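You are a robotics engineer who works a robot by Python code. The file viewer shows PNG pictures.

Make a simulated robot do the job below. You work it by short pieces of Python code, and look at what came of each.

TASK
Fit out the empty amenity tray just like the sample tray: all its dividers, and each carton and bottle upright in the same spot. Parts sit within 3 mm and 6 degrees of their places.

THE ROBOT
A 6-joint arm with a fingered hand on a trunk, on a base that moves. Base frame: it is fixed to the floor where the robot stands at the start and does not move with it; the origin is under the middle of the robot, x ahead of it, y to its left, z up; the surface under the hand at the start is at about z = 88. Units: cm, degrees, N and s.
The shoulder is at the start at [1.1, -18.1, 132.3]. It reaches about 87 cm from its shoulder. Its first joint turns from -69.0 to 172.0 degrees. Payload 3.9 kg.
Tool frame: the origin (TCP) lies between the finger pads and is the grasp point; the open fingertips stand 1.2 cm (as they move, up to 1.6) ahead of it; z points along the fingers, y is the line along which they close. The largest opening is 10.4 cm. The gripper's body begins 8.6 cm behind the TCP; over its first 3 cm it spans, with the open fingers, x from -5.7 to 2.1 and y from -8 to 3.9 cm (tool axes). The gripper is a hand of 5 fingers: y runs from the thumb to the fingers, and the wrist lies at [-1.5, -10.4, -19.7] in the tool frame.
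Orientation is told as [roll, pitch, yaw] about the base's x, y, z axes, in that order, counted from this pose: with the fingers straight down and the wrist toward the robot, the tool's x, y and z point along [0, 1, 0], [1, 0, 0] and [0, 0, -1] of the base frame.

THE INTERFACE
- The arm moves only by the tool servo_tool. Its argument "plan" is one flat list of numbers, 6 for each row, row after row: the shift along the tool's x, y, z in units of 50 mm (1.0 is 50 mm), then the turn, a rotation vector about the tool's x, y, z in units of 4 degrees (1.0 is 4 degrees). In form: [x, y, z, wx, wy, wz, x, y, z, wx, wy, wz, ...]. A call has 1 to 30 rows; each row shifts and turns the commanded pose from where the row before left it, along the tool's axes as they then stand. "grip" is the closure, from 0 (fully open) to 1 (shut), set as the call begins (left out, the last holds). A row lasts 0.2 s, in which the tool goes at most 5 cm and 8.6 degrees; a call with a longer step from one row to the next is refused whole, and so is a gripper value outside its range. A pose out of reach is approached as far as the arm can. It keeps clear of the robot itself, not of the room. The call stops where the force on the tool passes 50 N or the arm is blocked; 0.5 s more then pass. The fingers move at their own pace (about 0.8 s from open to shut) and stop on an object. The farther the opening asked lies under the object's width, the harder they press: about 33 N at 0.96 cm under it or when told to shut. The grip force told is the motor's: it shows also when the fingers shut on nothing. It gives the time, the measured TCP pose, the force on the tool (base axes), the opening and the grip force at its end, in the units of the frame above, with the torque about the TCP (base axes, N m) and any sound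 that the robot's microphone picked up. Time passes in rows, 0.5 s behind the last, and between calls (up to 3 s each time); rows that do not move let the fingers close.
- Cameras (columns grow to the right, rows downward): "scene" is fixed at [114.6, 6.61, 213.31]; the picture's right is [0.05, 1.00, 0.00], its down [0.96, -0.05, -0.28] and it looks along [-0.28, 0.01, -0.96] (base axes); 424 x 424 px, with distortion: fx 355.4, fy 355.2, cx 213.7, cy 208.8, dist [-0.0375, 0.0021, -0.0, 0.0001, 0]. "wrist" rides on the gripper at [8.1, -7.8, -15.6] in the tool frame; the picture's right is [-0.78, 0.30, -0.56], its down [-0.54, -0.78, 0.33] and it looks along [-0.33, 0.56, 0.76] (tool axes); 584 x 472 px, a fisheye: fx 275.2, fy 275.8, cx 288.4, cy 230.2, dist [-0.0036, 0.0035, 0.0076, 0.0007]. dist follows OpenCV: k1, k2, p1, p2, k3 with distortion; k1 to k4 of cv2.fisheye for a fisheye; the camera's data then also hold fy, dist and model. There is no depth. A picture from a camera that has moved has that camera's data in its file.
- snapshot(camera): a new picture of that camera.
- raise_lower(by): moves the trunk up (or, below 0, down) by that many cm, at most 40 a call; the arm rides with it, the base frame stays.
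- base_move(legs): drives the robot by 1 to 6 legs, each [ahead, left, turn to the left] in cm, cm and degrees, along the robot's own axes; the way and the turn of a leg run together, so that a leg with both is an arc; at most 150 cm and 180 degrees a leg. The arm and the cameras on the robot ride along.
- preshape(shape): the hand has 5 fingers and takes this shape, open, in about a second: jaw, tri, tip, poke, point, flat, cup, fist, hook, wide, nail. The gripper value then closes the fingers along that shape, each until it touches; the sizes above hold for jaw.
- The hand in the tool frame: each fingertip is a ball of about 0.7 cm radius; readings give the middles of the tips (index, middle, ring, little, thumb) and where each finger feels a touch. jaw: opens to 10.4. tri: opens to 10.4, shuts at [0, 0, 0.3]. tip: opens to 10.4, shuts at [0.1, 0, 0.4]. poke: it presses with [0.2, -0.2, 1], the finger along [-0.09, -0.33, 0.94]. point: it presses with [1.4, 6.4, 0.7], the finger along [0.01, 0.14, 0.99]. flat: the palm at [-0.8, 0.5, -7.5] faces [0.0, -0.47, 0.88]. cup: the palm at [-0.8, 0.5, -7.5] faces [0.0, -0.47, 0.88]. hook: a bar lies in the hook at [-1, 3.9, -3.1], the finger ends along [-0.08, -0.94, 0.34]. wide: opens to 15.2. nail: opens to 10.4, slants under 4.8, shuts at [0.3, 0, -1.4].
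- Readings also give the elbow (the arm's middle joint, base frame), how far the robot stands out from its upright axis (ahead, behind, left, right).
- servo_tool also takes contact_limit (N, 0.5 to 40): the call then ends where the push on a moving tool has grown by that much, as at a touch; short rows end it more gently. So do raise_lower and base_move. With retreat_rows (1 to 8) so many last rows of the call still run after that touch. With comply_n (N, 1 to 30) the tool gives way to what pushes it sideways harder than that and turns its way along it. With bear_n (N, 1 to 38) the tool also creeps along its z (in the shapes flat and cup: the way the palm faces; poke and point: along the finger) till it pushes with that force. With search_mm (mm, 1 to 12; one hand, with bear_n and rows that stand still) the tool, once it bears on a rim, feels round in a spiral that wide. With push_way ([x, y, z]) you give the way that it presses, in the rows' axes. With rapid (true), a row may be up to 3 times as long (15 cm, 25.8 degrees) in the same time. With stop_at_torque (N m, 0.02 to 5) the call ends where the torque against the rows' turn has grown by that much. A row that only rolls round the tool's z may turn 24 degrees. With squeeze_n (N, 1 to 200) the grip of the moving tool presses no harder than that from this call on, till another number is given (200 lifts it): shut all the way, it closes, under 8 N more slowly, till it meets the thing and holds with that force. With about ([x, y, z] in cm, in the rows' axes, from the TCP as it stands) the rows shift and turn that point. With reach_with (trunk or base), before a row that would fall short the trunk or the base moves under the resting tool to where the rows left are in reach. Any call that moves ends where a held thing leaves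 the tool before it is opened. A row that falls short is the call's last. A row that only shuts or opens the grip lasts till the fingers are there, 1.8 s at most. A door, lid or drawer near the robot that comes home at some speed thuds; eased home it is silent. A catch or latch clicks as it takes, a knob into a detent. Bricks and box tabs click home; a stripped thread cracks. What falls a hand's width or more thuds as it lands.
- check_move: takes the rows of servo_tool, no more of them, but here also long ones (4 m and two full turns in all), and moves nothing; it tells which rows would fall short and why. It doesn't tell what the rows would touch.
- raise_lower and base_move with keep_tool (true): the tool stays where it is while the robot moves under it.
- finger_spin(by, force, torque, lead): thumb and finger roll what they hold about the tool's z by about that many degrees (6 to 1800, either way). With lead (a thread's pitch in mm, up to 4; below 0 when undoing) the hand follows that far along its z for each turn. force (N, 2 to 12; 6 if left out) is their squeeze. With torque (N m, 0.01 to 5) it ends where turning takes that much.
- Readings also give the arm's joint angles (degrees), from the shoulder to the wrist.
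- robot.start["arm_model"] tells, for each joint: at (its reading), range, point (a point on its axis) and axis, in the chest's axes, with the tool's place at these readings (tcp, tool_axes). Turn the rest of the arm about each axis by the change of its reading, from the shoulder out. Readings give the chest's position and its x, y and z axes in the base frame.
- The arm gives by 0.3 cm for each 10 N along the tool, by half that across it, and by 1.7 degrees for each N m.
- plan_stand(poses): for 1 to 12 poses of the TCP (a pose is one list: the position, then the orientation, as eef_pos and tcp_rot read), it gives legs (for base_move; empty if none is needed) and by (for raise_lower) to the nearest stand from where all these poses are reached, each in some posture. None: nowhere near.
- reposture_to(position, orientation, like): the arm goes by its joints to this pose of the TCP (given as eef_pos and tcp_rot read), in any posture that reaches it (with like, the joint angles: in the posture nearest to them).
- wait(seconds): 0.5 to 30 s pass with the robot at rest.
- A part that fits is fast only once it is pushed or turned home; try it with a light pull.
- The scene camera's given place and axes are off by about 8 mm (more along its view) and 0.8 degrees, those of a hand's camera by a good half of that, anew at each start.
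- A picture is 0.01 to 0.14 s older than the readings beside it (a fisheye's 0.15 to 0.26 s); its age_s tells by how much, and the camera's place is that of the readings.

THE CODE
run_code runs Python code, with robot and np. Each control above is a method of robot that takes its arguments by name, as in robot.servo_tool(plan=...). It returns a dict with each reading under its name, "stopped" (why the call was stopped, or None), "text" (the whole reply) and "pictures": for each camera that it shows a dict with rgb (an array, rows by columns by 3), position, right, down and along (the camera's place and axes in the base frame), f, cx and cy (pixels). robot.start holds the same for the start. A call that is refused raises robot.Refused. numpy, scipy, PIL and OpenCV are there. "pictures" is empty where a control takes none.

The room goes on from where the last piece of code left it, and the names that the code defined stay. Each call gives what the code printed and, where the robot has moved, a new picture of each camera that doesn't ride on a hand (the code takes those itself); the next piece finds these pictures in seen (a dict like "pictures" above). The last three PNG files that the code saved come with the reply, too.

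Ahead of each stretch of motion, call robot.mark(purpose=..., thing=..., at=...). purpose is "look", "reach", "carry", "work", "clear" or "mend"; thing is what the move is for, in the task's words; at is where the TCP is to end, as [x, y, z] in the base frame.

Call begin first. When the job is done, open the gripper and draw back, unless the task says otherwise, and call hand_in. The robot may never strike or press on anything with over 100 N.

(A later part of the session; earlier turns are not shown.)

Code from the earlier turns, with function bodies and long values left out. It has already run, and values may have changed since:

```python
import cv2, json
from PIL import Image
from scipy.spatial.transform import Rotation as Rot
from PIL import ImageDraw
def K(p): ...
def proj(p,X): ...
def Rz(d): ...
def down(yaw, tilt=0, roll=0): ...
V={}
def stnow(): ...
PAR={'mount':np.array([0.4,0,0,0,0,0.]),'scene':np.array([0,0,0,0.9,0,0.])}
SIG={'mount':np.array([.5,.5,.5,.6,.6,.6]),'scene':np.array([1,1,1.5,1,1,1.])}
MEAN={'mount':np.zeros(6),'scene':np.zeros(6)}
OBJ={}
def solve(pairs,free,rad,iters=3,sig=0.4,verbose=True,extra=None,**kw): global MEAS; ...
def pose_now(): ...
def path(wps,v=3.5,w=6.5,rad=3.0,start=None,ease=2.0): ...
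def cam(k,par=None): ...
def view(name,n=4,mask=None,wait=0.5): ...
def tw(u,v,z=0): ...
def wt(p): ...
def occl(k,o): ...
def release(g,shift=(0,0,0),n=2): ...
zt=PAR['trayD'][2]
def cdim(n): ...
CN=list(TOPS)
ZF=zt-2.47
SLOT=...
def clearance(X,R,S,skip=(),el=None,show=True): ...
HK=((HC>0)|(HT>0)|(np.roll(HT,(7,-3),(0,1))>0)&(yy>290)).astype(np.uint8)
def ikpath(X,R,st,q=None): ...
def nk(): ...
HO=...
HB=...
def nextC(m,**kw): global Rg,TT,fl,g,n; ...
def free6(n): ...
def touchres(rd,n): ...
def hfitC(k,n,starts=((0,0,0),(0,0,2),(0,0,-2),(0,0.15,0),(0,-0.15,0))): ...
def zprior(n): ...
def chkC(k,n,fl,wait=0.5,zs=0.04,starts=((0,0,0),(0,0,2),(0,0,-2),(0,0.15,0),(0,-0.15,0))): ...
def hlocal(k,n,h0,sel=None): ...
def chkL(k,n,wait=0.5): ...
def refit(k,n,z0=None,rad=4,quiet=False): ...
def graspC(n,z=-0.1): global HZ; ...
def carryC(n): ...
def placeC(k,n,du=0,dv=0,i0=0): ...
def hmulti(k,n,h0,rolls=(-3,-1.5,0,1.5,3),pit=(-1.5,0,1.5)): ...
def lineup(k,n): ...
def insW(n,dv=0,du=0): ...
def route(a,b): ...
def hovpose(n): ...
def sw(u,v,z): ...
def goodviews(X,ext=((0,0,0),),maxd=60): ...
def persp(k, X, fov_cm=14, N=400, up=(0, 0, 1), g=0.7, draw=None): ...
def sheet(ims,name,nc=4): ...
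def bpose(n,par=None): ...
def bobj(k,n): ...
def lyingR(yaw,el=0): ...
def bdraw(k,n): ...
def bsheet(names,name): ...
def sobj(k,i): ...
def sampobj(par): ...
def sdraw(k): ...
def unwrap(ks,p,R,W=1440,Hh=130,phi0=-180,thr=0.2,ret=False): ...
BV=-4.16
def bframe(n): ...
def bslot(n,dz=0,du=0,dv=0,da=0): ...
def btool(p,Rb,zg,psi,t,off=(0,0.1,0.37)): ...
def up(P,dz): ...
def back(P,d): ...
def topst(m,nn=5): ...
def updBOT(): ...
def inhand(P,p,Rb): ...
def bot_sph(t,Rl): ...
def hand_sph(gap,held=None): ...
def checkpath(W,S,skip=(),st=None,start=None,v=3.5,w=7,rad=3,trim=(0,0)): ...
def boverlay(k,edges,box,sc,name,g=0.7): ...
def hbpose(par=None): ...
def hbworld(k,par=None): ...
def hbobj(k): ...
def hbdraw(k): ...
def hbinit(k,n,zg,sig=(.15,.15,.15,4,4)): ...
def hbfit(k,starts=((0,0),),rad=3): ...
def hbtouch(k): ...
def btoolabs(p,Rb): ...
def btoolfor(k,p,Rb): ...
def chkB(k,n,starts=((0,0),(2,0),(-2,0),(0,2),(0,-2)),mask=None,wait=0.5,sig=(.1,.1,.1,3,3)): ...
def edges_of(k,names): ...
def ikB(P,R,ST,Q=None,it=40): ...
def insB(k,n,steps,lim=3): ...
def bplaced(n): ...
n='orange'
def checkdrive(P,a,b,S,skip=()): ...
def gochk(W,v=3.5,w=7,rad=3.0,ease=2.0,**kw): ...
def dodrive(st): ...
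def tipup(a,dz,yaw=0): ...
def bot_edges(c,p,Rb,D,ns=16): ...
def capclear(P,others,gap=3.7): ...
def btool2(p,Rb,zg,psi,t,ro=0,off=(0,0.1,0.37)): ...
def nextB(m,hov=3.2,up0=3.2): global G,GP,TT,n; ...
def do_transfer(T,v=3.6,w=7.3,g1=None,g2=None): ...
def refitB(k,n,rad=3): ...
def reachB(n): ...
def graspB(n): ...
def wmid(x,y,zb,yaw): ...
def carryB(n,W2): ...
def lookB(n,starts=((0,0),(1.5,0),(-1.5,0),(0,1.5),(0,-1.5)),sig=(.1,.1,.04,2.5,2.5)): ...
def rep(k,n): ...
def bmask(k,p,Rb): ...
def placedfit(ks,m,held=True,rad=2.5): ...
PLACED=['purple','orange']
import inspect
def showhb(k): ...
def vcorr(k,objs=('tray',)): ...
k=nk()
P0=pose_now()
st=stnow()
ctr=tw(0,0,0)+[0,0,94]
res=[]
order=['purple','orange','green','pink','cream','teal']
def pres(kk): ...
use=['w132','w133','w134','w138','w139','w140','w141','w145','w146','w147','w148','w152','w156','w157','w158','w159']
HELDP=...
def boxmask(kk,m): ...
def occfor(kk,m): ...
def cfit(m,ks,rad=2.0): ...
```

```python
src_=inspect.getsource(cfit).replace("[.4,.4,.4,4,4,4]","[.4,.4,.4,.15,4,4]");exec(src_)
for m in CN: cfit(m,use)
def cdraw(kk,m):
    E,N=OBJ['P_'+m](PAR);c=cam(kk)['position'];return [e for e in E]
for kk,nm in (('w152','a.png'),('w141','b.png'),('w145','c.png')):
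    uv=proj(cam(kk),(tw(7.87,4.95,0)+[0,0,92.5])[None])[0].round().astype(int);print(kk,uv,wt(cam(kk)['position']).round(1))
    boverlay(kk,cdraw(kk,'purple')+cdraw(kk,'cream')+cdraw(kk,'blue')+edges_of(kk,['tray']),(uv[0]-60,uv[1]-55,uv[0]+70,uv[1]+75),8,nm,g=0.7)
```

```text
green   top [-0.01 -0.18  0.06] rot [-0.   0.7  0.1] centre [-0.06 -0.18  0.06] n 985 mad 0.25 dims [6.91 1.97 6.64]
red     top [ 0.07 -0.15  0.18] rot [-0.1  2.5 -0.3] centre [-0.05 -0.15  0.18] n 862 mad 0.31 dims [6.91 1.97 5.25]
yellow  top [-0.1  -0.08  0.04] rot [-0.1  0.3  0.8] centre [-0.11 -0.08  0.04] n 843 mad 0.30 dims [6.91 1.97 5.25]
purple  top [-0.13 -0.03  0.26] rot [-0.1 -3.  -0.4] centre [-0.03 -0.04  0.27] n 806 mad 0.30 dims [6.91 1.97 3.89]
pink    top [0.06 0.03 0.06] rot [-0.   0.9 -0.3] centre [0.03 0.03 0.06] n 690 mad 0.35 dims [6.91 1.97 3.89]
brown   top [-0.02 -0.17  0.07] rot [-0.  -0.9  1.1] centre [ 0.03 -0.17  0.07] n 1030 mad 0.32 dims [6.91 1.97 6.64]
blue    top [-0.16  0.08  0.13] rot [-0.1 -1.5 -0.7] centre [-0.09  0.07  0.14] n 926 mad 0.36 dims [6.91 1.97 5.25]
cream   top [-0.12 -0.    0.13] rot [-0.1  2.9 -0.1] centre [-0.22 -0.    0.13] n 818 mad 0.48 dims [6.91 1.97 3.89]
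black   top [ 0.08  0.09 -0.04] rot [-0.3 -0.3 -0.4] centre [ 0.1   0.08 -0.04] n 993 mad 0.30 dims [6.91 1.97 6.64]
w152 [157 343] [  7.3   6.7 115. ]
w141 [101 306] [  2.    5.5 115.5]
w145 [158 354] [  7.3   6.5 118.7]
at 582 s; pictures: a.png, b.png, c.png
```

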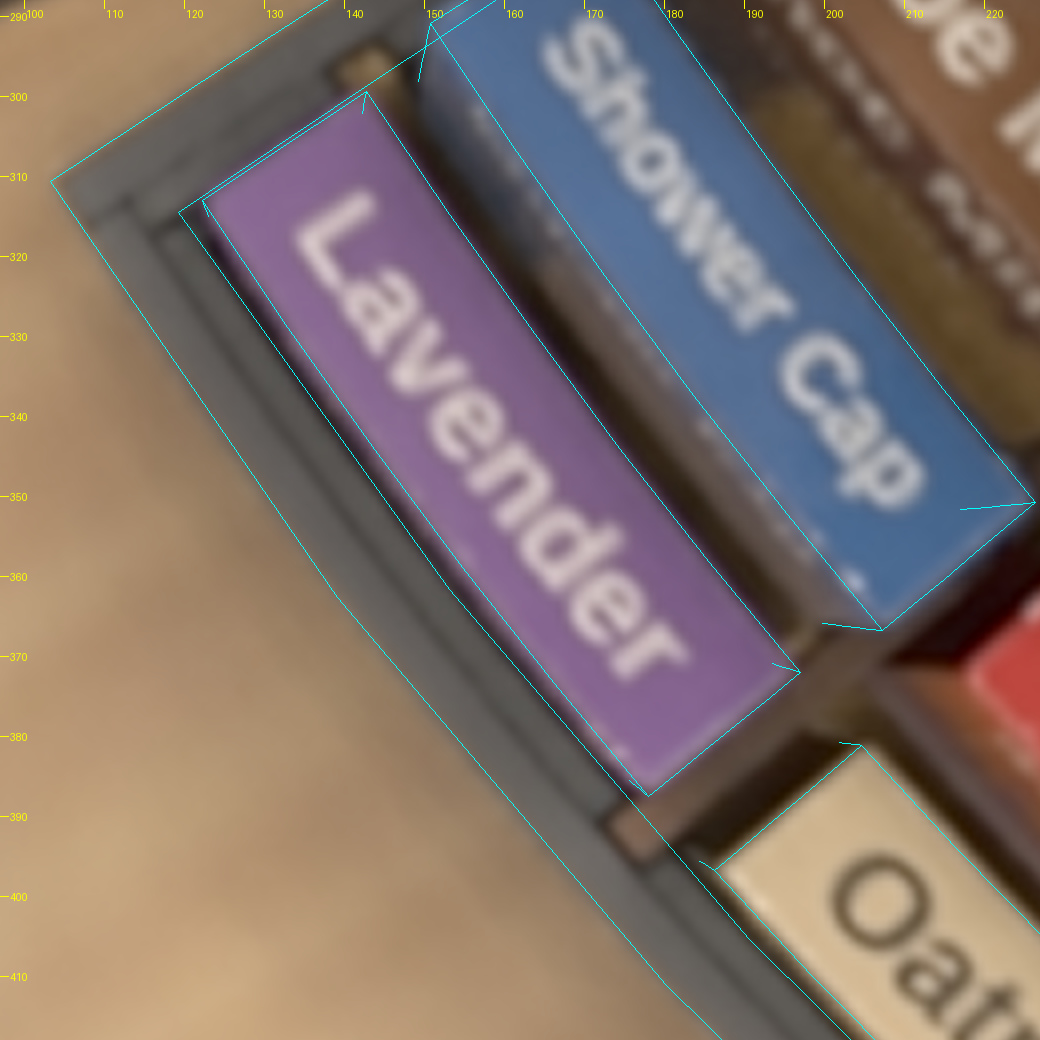

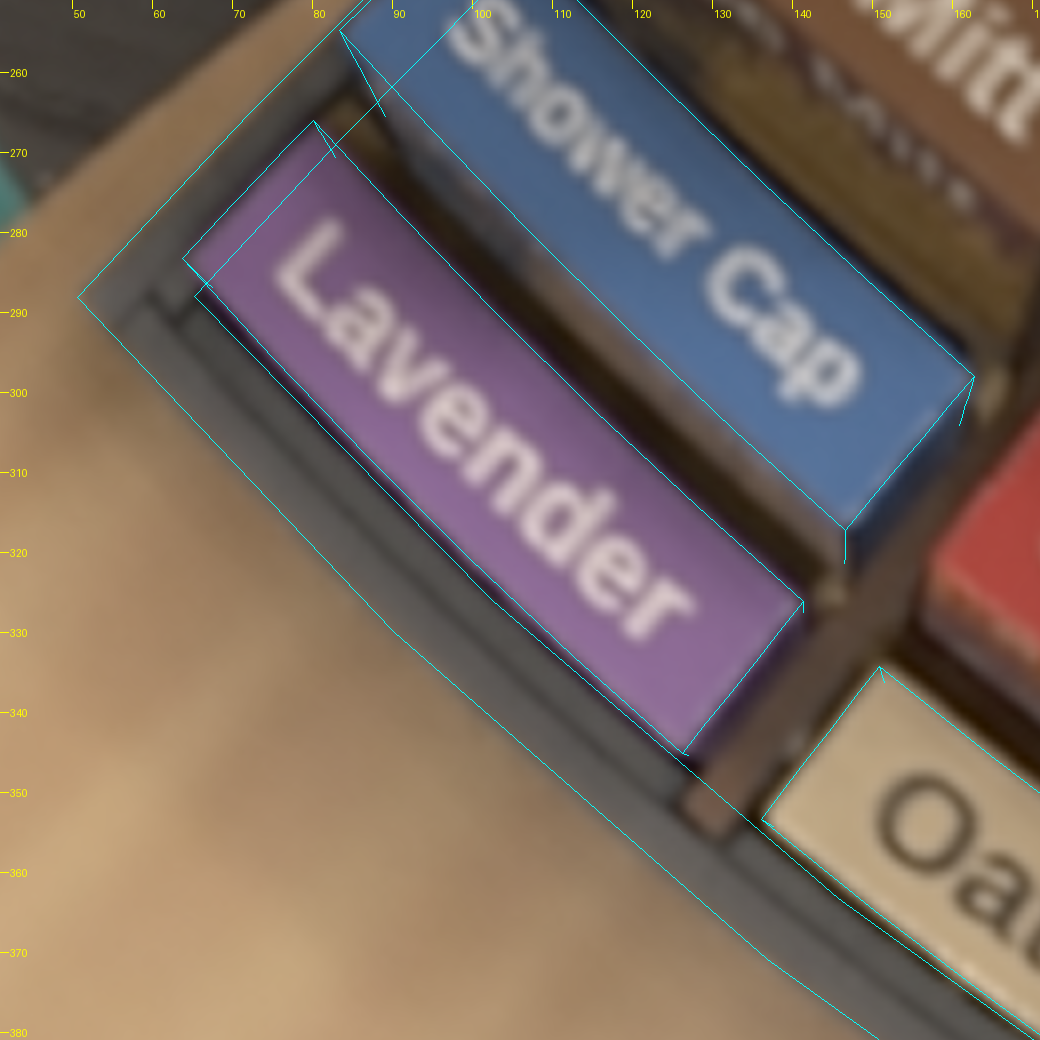

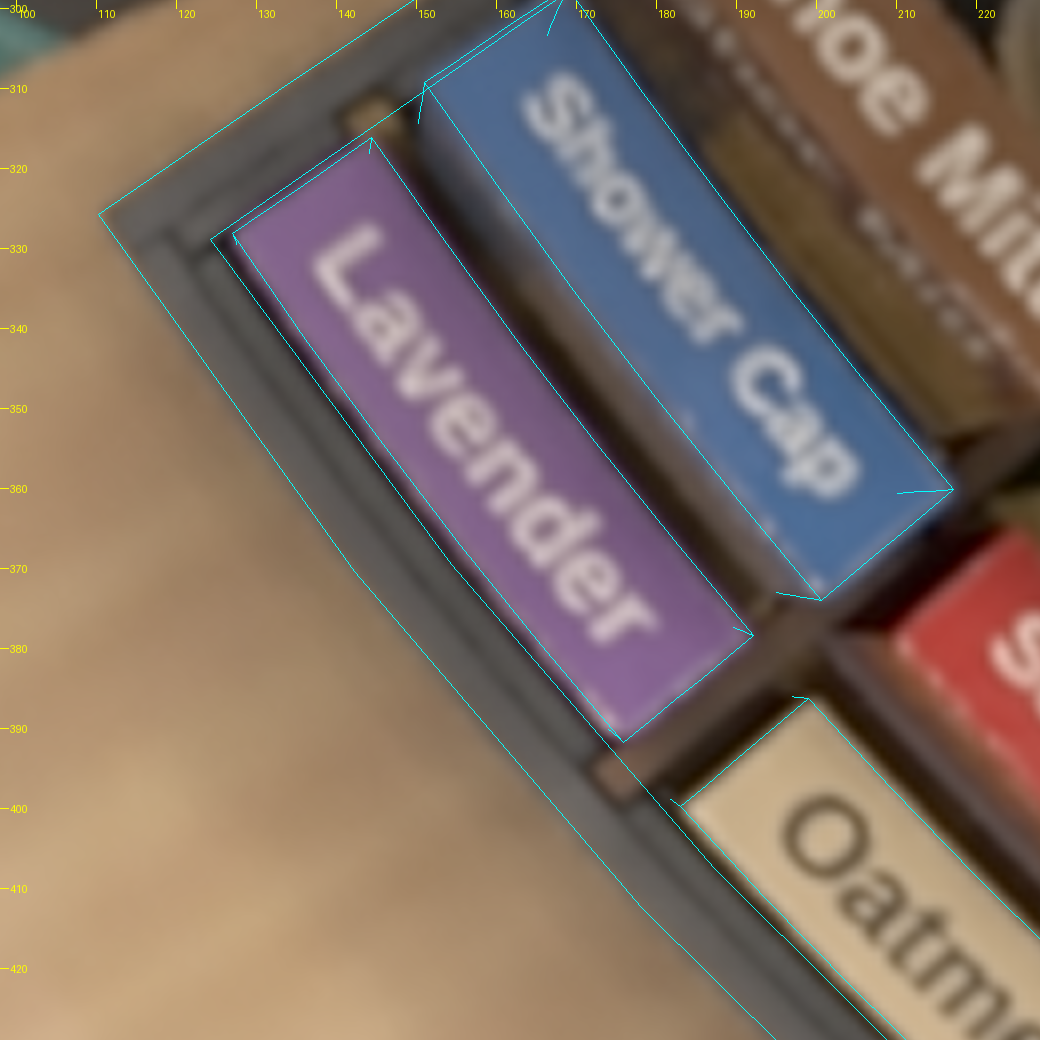

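```python
def toppatch(kk,m,dz=0,sl=0,res=0.04,half=(4.2,1.5),col=True):
    u,v=SLOT[m][:2];H=cdim(m)(PAR)[2];a=np.arange(-half[0],half[0],res);b=np.arange(-half[1],half[1],res);A,B=np.meshgrid(-a,b)
    X=tw(u,v,0)+[0,0,ZF+H+dz]+np.stack([A,B,sl*A],-1)@Rz(PAR['tray'][2]).T
    uv=proj(cam(kk),X.reshape(-1,3)).astype(np.float32).reshape(*A.shape,2)
    return cv2.remap(V[kk]['rgb'].astype(np.float32),uv[...,0],uv[...,1],cv2.INTER_CUBIC)
ks=[x for x in V if x.startswith('w') and int(x[1:])>=56];tiles=[]
for kk in ks:
    p=toppatch(kk,'purple');c_=p[25:50,30:180].reshape(-1,3);md=np.median(c_,0)
    if md[2]>md[1]*1.15 and md[0]>md[1]*1.1:
        I=Image.fromarray(np.clip(p*1.3,0,255).astype(np.uint8));ImageDraw.Draw(I).text((2,0),kk+' '+str(wt(cam(kk)['position']).round(0).astype(int).tolist()),fill='yellow');tiles.append(I)
print(len(tiles));nc=6;S_=Image.new('RGB',(212*nc,77*((len(tiles)+nc-1)//nc)))
for i,x in enumerate(tiles): S_.paste(x,(212*(i%nc),77*(i//nc)))
S_.save('a.png')
```

```text
34
at 582 s; pictures: a.png
```

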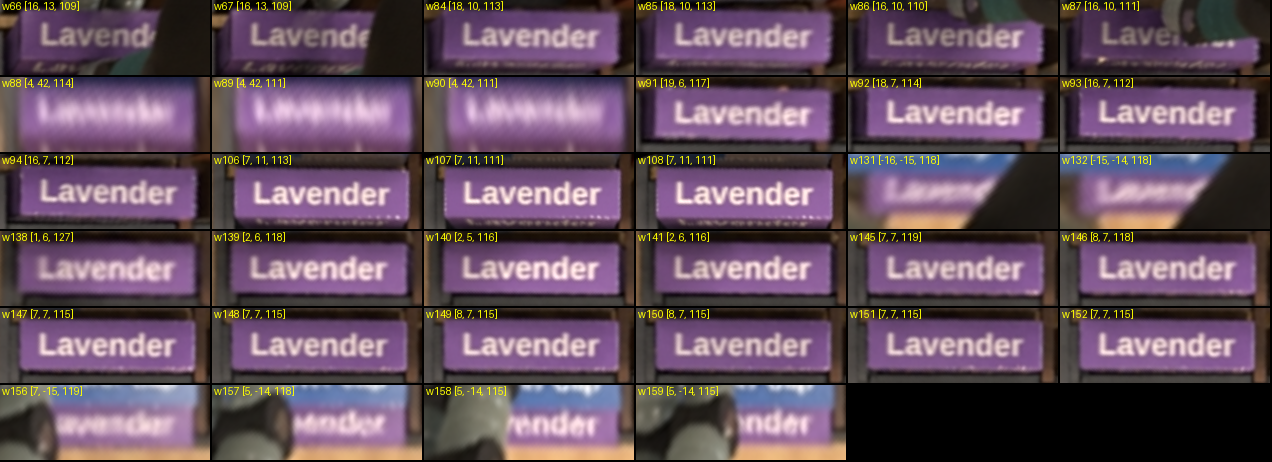

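```python
def texz(m,ks,ref,verbose=True):
    out=[];H=cdim(m)(PAR)[2];u,v=SLOT[m][:2]
    g=lambda kk:cv2.GaussianBlur(toppatch(kk,m).mean(2),(0,0),1.0)
    R_=g(ref)
    for x0,x1 in((32,92),(120,180)):
        T=R_[22:54,x0:x1];A=[];B=[];names=[]
        for kk in ks:
            I=g(kk)[22-9:54+9,x0-9:x1+9];cc=cv2.matchTemplate(I,T,cv2.TM_CCOEFF_NORMED);j,i=np.unravel_index(cc.argmax(),cc.shape)
            if cc.max()<0.8 or not(0<i<18 and 0<j<18): continue
            di=0.5*(cc[j,i-1]-cc[j,i+1])/(cc[j,i-1]-2*cc[j,i]+cc[j,i+1]);dj=0.5*(cc[j-1,i]-cc[j+1,i])/(cc[j-1,i]-2*cc[j,i]+cc[j+1,i])
            su=-(i+di-9)*0.04;sv=(j+dj-9)*0.04;uu=u-((x0+x1)/2*0.04-4.2);c=wt(cam(kk)['position']);h=c[2]-ZF-H
            A+=[[1,0,(uu-c[0])/h],[0,1,(v-c[1])/h]];B+=[su,sv];names.append(kk)
        A=np.array(A);B=np.array(B);x=np.linalg.lstsq(A,B,rcond=None)[0];r=B-A@x;sd=r.std()*np.sqrt(np.linalg.inv(A.T@A)[2,2])
        out.append('dz %.2f+-%.2f (n %d, rms %.2f)'%(x[2],sd*1.7,len(names),r.std()))
    print('%-7s'%m,'+u end',out[0],'| -u end',out[1])
ks=[x for x in V if x.startswith('w') and int(x[1:])>=84]
texz('purple',ks,'w152')
ks2=[x for x in V if x.startswith('w') and int(x[1:])>=110]
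for m,ref in (('cream','w141'),('pink','w141'),('blue','w152'),('red','w141'),('yellow','w141'),('brown','w152'),('green','w141'),('black','w138')):
    try: texz(m,ks2,ref)
    except Exception as e: print(m,e)
```

```text
purple  +u end dz 0.05+-0.03 (n 28, rms 0.06) | -u end dz 0.06+-0.02 (n 28, rms 0.05)
cream   +u end dz 0.04+-0.02 (n 16, rms 0.02) | -u end dz 0.04+-0.02 (n 16, rms 0.02)
pink    +u end dz 0.03+-0.03 (n 10, rms 0.02) | -u end dz 0.05+-0.02 (n 13, rms 0.03)
blue    +u end dz 0.09+-0.02 (n 20, rms 0.03) | -u end dz 0.06+-0.01 (n 21, rms 0.02)
red     +u end dz 0.06+-0.02 (n 16, rms 0.02) | -u end dz 0.08+-0.02 (n 16, rms 0.02)
yellow  +u end dz 0.08+-0.02 (n 16, rms 0.02) | -u end dz 0.08+-0.03 (n 9, rms 0.02)
brown   +u end dz 0.09+-0.02 (n 22, rms 0.03) | -u end dz 0.03+-0.01 (n 18, rms 0.02)
green   +u end dz 0.09+-0.01 (n 16, rms 0.02) | -u end dz 0.02+-0.01 (n 14, rms 0.03)
black   +u end dz 0.09+-0.02 (n 16, rms 0.02) | -u end dz 0.10+-0.02 (n 20, rms 0.04)
at 582 s; pictures: none, as the robot has not moved
```

```python
for m in CN: PAR['P_'+m][2:]=0
P0=pose_now();st=stnow();best_=[]
for x in (80,84,88):
  for y in (-10,-6,-2):
    for z in (110,113):
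      for yaw in (125,135,145):
        for t in (15,25):
          W=[(P0[0]+[0,0,4.0],P0[1]),(np.array([x,y,z],float),down(yaw,t,0))]
          rows,X,R=path(W,3,7,2);Q,mg,el=ikpath(X,R,st)
          if mg.min()>11: best_.append((int(mg.min()),int(mg[-1]),x,y,z,yaw,t,len(rows)))
best_.sort(key=lambda b:(b[3],-b[0]));print(best_[:12])
b=[b for b in best_ if b[3]<=-6 and b[4]==113] or best_;b=max(b,key=lambda b:(b[0],b[1]));print(b)
W=[(P0[0]+[0,0,4.0],P0[1]),(np.array(b[2:5],float),down(b[5],b[6],0))]
rows,X,R=path(W,3,7,2);Q,mg,el=ikpath(X,R,st);print(X.round(1))
Sopen=hand_sph(10.4)
for i in range(len(X)): clearance(X[i:i+1],R[i:i+1],Sopen,(),el[i:i+1])
```

```text
[(13, 13, 80, -10, 110, 145, 25, 13), (12, 14, 80, -10, 113, 145, 25, 13), (11, 11, 80, -10, 110, 145, 15, 13), (14, 20, 80, -6, 110, 145, 25, 12), (14, 17, 84, -6, 110, 145, 25, 11), (13, 17, 80, -6, 110, 135, 25, 12), (13, 15, 80, -6, 113, 145, 25, 12), (13, 14, 84, -6, 110, 135, 25, 11), (12, 12, 80, -6, 110, 125, 25, 12), (12, 15, 80, -6, 110, 145, 15, 12), (12, 15, 80, -6, 113, 135, 25, 12), (12, 12, 84, -6, 113, 145, 25, 11)]
(13, 15, 80, -6, 113, 145, 25, 12)
[[ 94.2  11.7  99.5]
 [ 94.2  11.6 101.6]
 [ 93.   10.2 103.7]
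 [ 91.4   8.2 104.8]
 [ 89.8   6.1 106. ]
 [ 88.1   4.1 107.2]
 [ 86.5   2.1 108.3]
 [ 84.9   0.1 109.5]
 [ 83.3  -2.  110.7]
 [ 81.6  -4.  111.8]
 [ 80.4  -5.5 112.7]
 [ 80.   -6.  113. ]]
   clear [(3.3, 'b_teal', 0, 9), (3.3, 'brown', 0, 1), (3.5, 'b_cream', 0, 0)]
   clear [(3.7, 'b_teal', 0, 9), (4.0, 'b_cream', 0, 0), (5.3, 'brown', 0, 1)]
   clear [(4.5, 'b_cream', 0, 0), (4.5, 'b_teal', 0, 1), (4.9, 'b_orange', 0, 0)]
   clear [(4.6, 'b_cream', 0, 1), (4.8, 'b_orange', 0, 0), (5.3, 'b_teal', 0, 1)]
   clear [(5.4, 'b_orange', 0, 1), (5.7, 'b_cream', 0, 1), (5.9, 'b_pink', 0, 0)]
   clear [(6.5, 'b_orange', 0, 1), (6.5, 'b_pink', 0, 1), (7.6, 'b_cream', 0, 1)]
   clear [(7.6, 'b_pink', 0, 1), (7.9, 'b_orange', 0, 1), (7.9, 'b_purple', 0, 1)]
   clear [(9.0, 'b_purple', 0, 1), (9.1, 'b_pink', 0, 1), (9.7, 'b_green', 0, 1)]
   clear [(10.7, 'b_green', 0, 1), (10.7, 'b_purple', 0, 1), (11.2, 'b_pink', 0, 1)]
   clear [(12.4, 'b_green', 0, 1), (12.6, 'b_purple', 0, 1), (13.7, 'b_pink', 0, 1)]
   clear [(13.9, 'b_green', 0, 1), (14.3, 'b_purple', 0, 1), (15.8, 'b_pink', 0, 1)]
   clear [(14.3, 'b_green', 0, 1), (14.9, 'b_purple', 0, 1), (16.5, 'b_pink', 0, 1)]
at 582 s; pictures: none, as the robot has not moved
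```

```python
robot.mark(purpose='clear',thing='teal bottle',at=[80.,-6.,113.])
W=[(P0[0]+[0,0,4.5],P0[1]),W[1]]
gochk(W,v=3,w=7,grip=0.0)
k=nk();view(k,mask=HK,wait=1.0);vcorr(k)
for m in ('teal','cream','orange','pink','purple','green'):
    try: placedfit([k],m,rad=2)
    except Exception as e: print(m,e)
Image.fromarray(np.clip(V[k]['rgb'],0,255).astype(np.uint8)).resize((1168,944),Image.BICUBIC).save('a.png')
sc=np.mean([robot.snapshot(camera='scene')['pictures']['scene']['rgb'].astype(float) for _ in range(6)],0)
def rectsc(img,c,par,z,res=0.04):
    a=np.arange(-15,15,res);b=np.arange(-10,10,res);A,B=np.meshgrid(-a,b)
    X=np.stack([A,B,0*A],-1)@Rz(par[2]).T+[par[0],par[1],z]
    uv=proj(c,X.reshape(-1,3)).astype(np.float32).reshape(*A.shape,2);return cv2.remap(img.astype(np.float32),uv[...,0],uv[...,1],cv2.INTER_CUBIC)
print([x for x in V if not x.startswith('w')],PAR['samp'] if 'samp' in PAR else None)
Image.fromarray(np.clip(sc[80:280,160:300],0,255).astype(np.uint8)).resize((840,1200),Image.BICUBIC).save('b.png')
```

```text
t 585.3 pos [80.12, -6.08, 113.09] rot [25.3, -0.3, 144.8] F [0.1, 0.0, -0.8] M [-0.02, -0.01, 0.01] gap 9.63 gf 0.1 q [26.8, 11.5, 0.0, 116.1, 5.2, -99.0, 47.9] base [134.93, -31.39, -177.6]  
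   rows 12 margin 13 off [ 0.12 -0.08  0.09] [-0.07  0.42 -0.2 ]
  view [ 0.05  0.04  0.01  0.   -0.01 -0.17] 136 mad 0.47
   teal [-0.11  0.07 89.05] tilt [ 0.  -0.1] n 24 mad 0.46
   cream [-0.11 -0.25 89.05] tilt [ 0.1 -0.1] n 22 mad 0.53
   orange [ 0.    0.02 89.05] tilt [-0. -0.] n 19 mad 0.24
   pink [ 0.2   0.12 89.05] tilt [-0.  0.] n 13 mad 0.29
   purple [ 0.1  -0.   89.05] tilt [-0.   0.1] n 15 mad 0.36
   green [-0.05 -0.01 89.05] tilt [ 0. -0.] n 18 mad 0.27
['s0', 's14', 's16', 's17', 't0', 't1', 't2', 't3', 't4', 't5', 't6', 's22', 's35', 't7', 't8', 't9', 's38', 's40', 's47', 's48', 's80', 's103', 's124', 's125'] [ 45.48  15.36 -85.36]
at 590 s; pictures: scene, a.png, b.png
```

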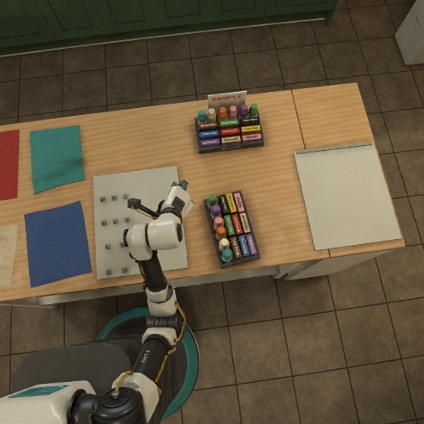

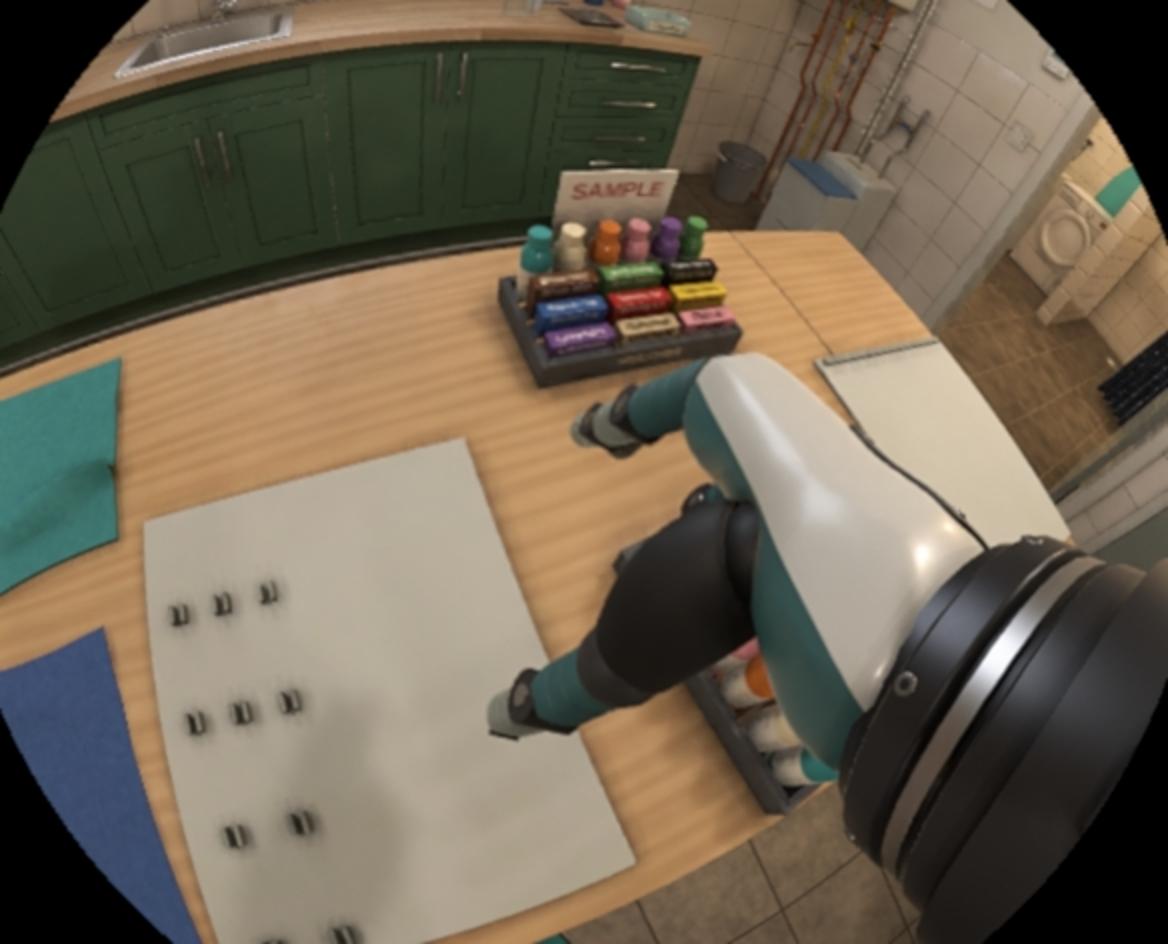

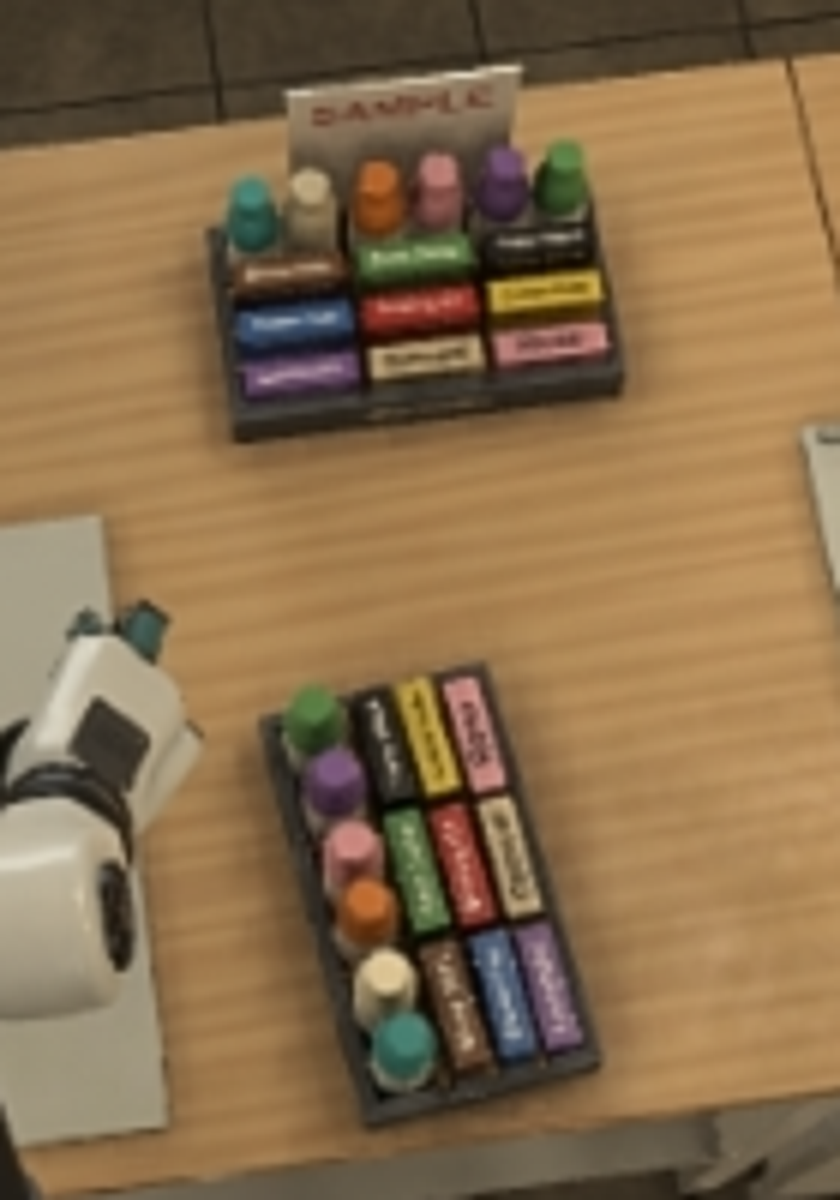

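```python
s0=V['s0']['rgb'].astype(float);print(s0.shape)
I=np.concatenate([s0[60:330],sc[60:330]],0);Image.fromarray(np.clip(I,0,255).astype(np.uint8)).resize((424*3,540*3),Image.BICUBIC).save('a.png')
Image.fromarray(np.clip(np.abs(s0-sc)*3,0,255).astype(np.uint8)[60:330]).resize((424*3,270*3),Image.BICUBIC).save('b.png')
print([o for o in OBJ if o[0] in 'DE' and len(o)<4],{o:PAR[o].round(2).tolist() for o in PAR if o[0] in 'DE' and len(o)<4})
boverlay('w138',edges_of('w138',['tray','D1','D2','D3','E1','E2']),(80,240,300,450),5.5,'c.png',g=0.6)
```

```text
(424, 424, 3)
['D1', 'D2', 'D3', 'E1', 'E2'] {'D1': [83.21, 17.15, 11.5], 'D2': [83.74, 14.42, 11.5], 'D3': [84.3, 11.71, 11.5]}
at 590 s; pictures: a.png, b.png, c.png
```

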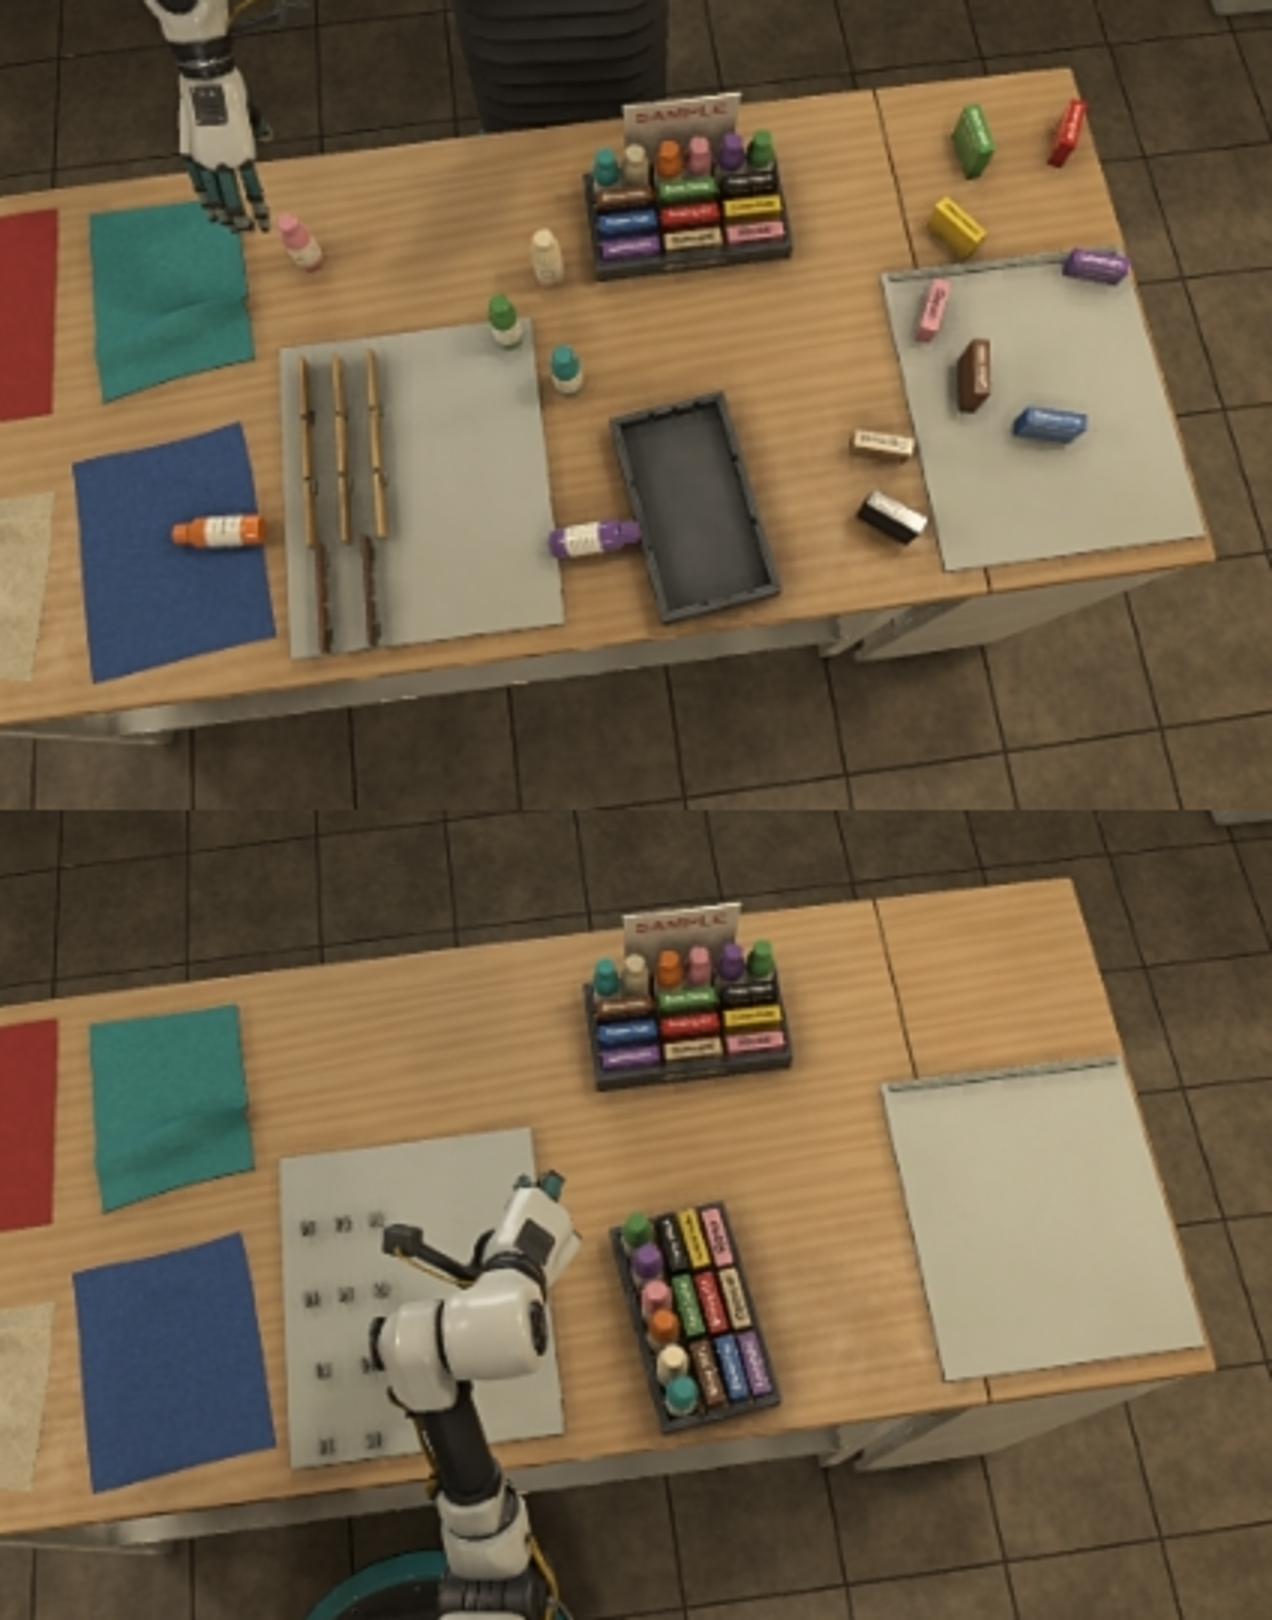

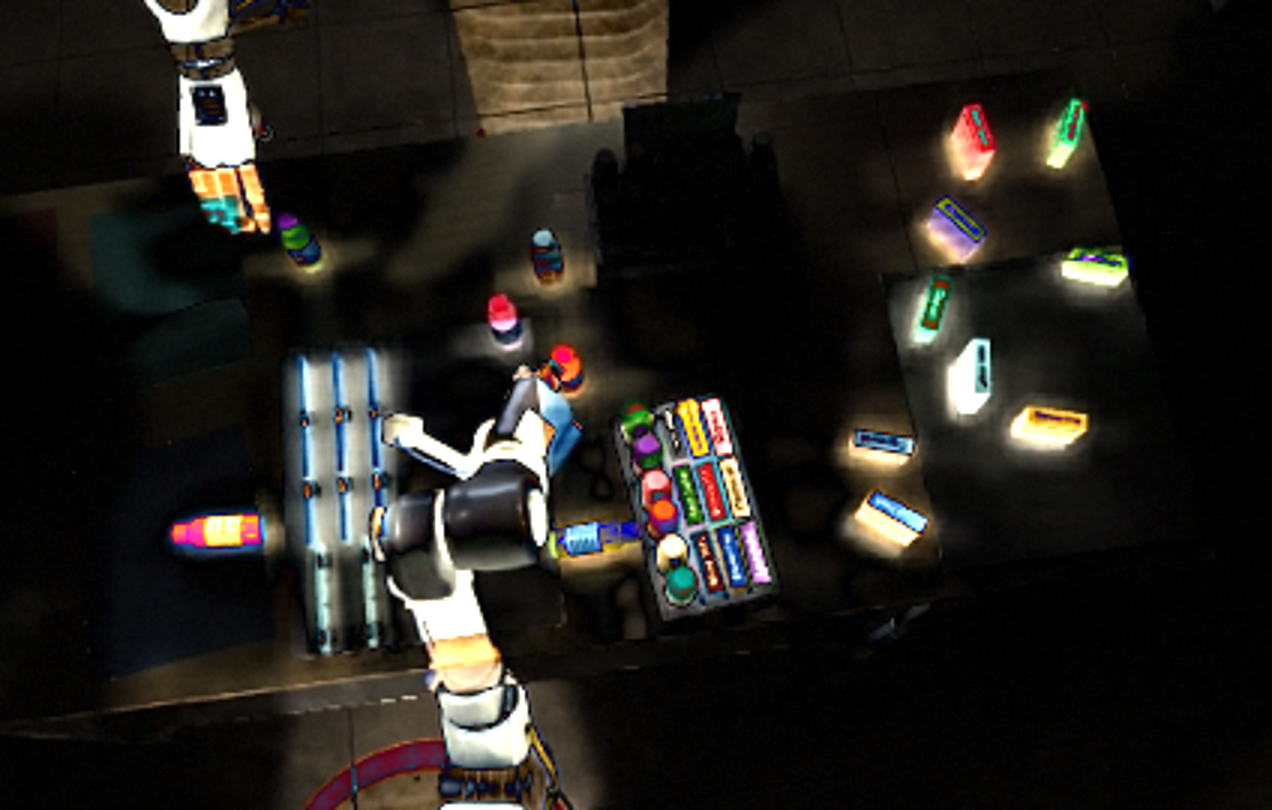

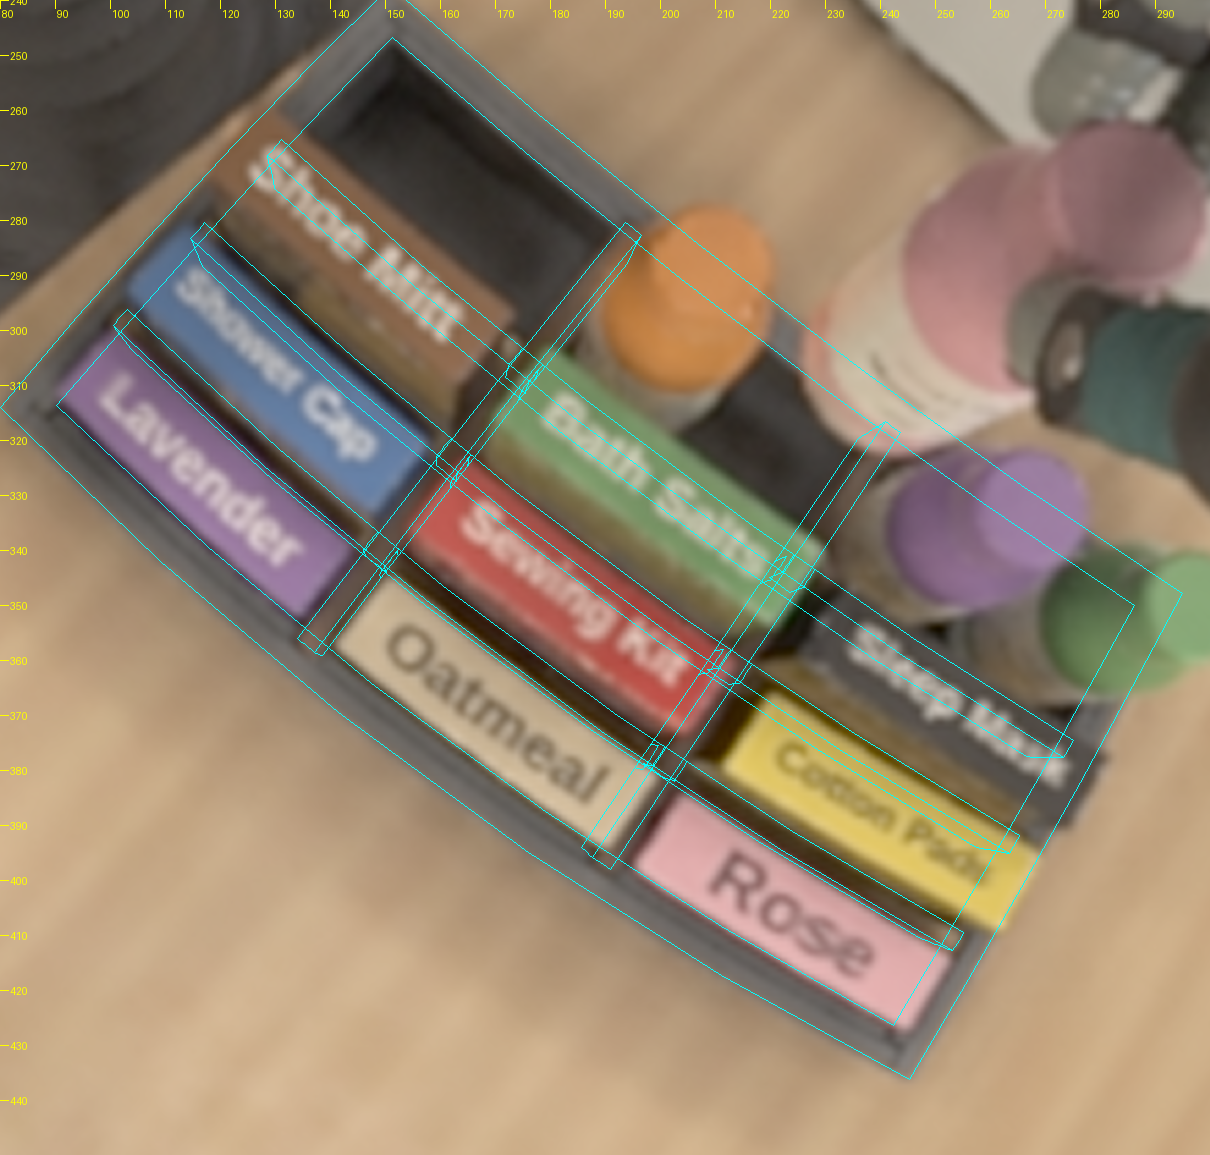

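Request:
hand_in()

```text
Handed in.
```

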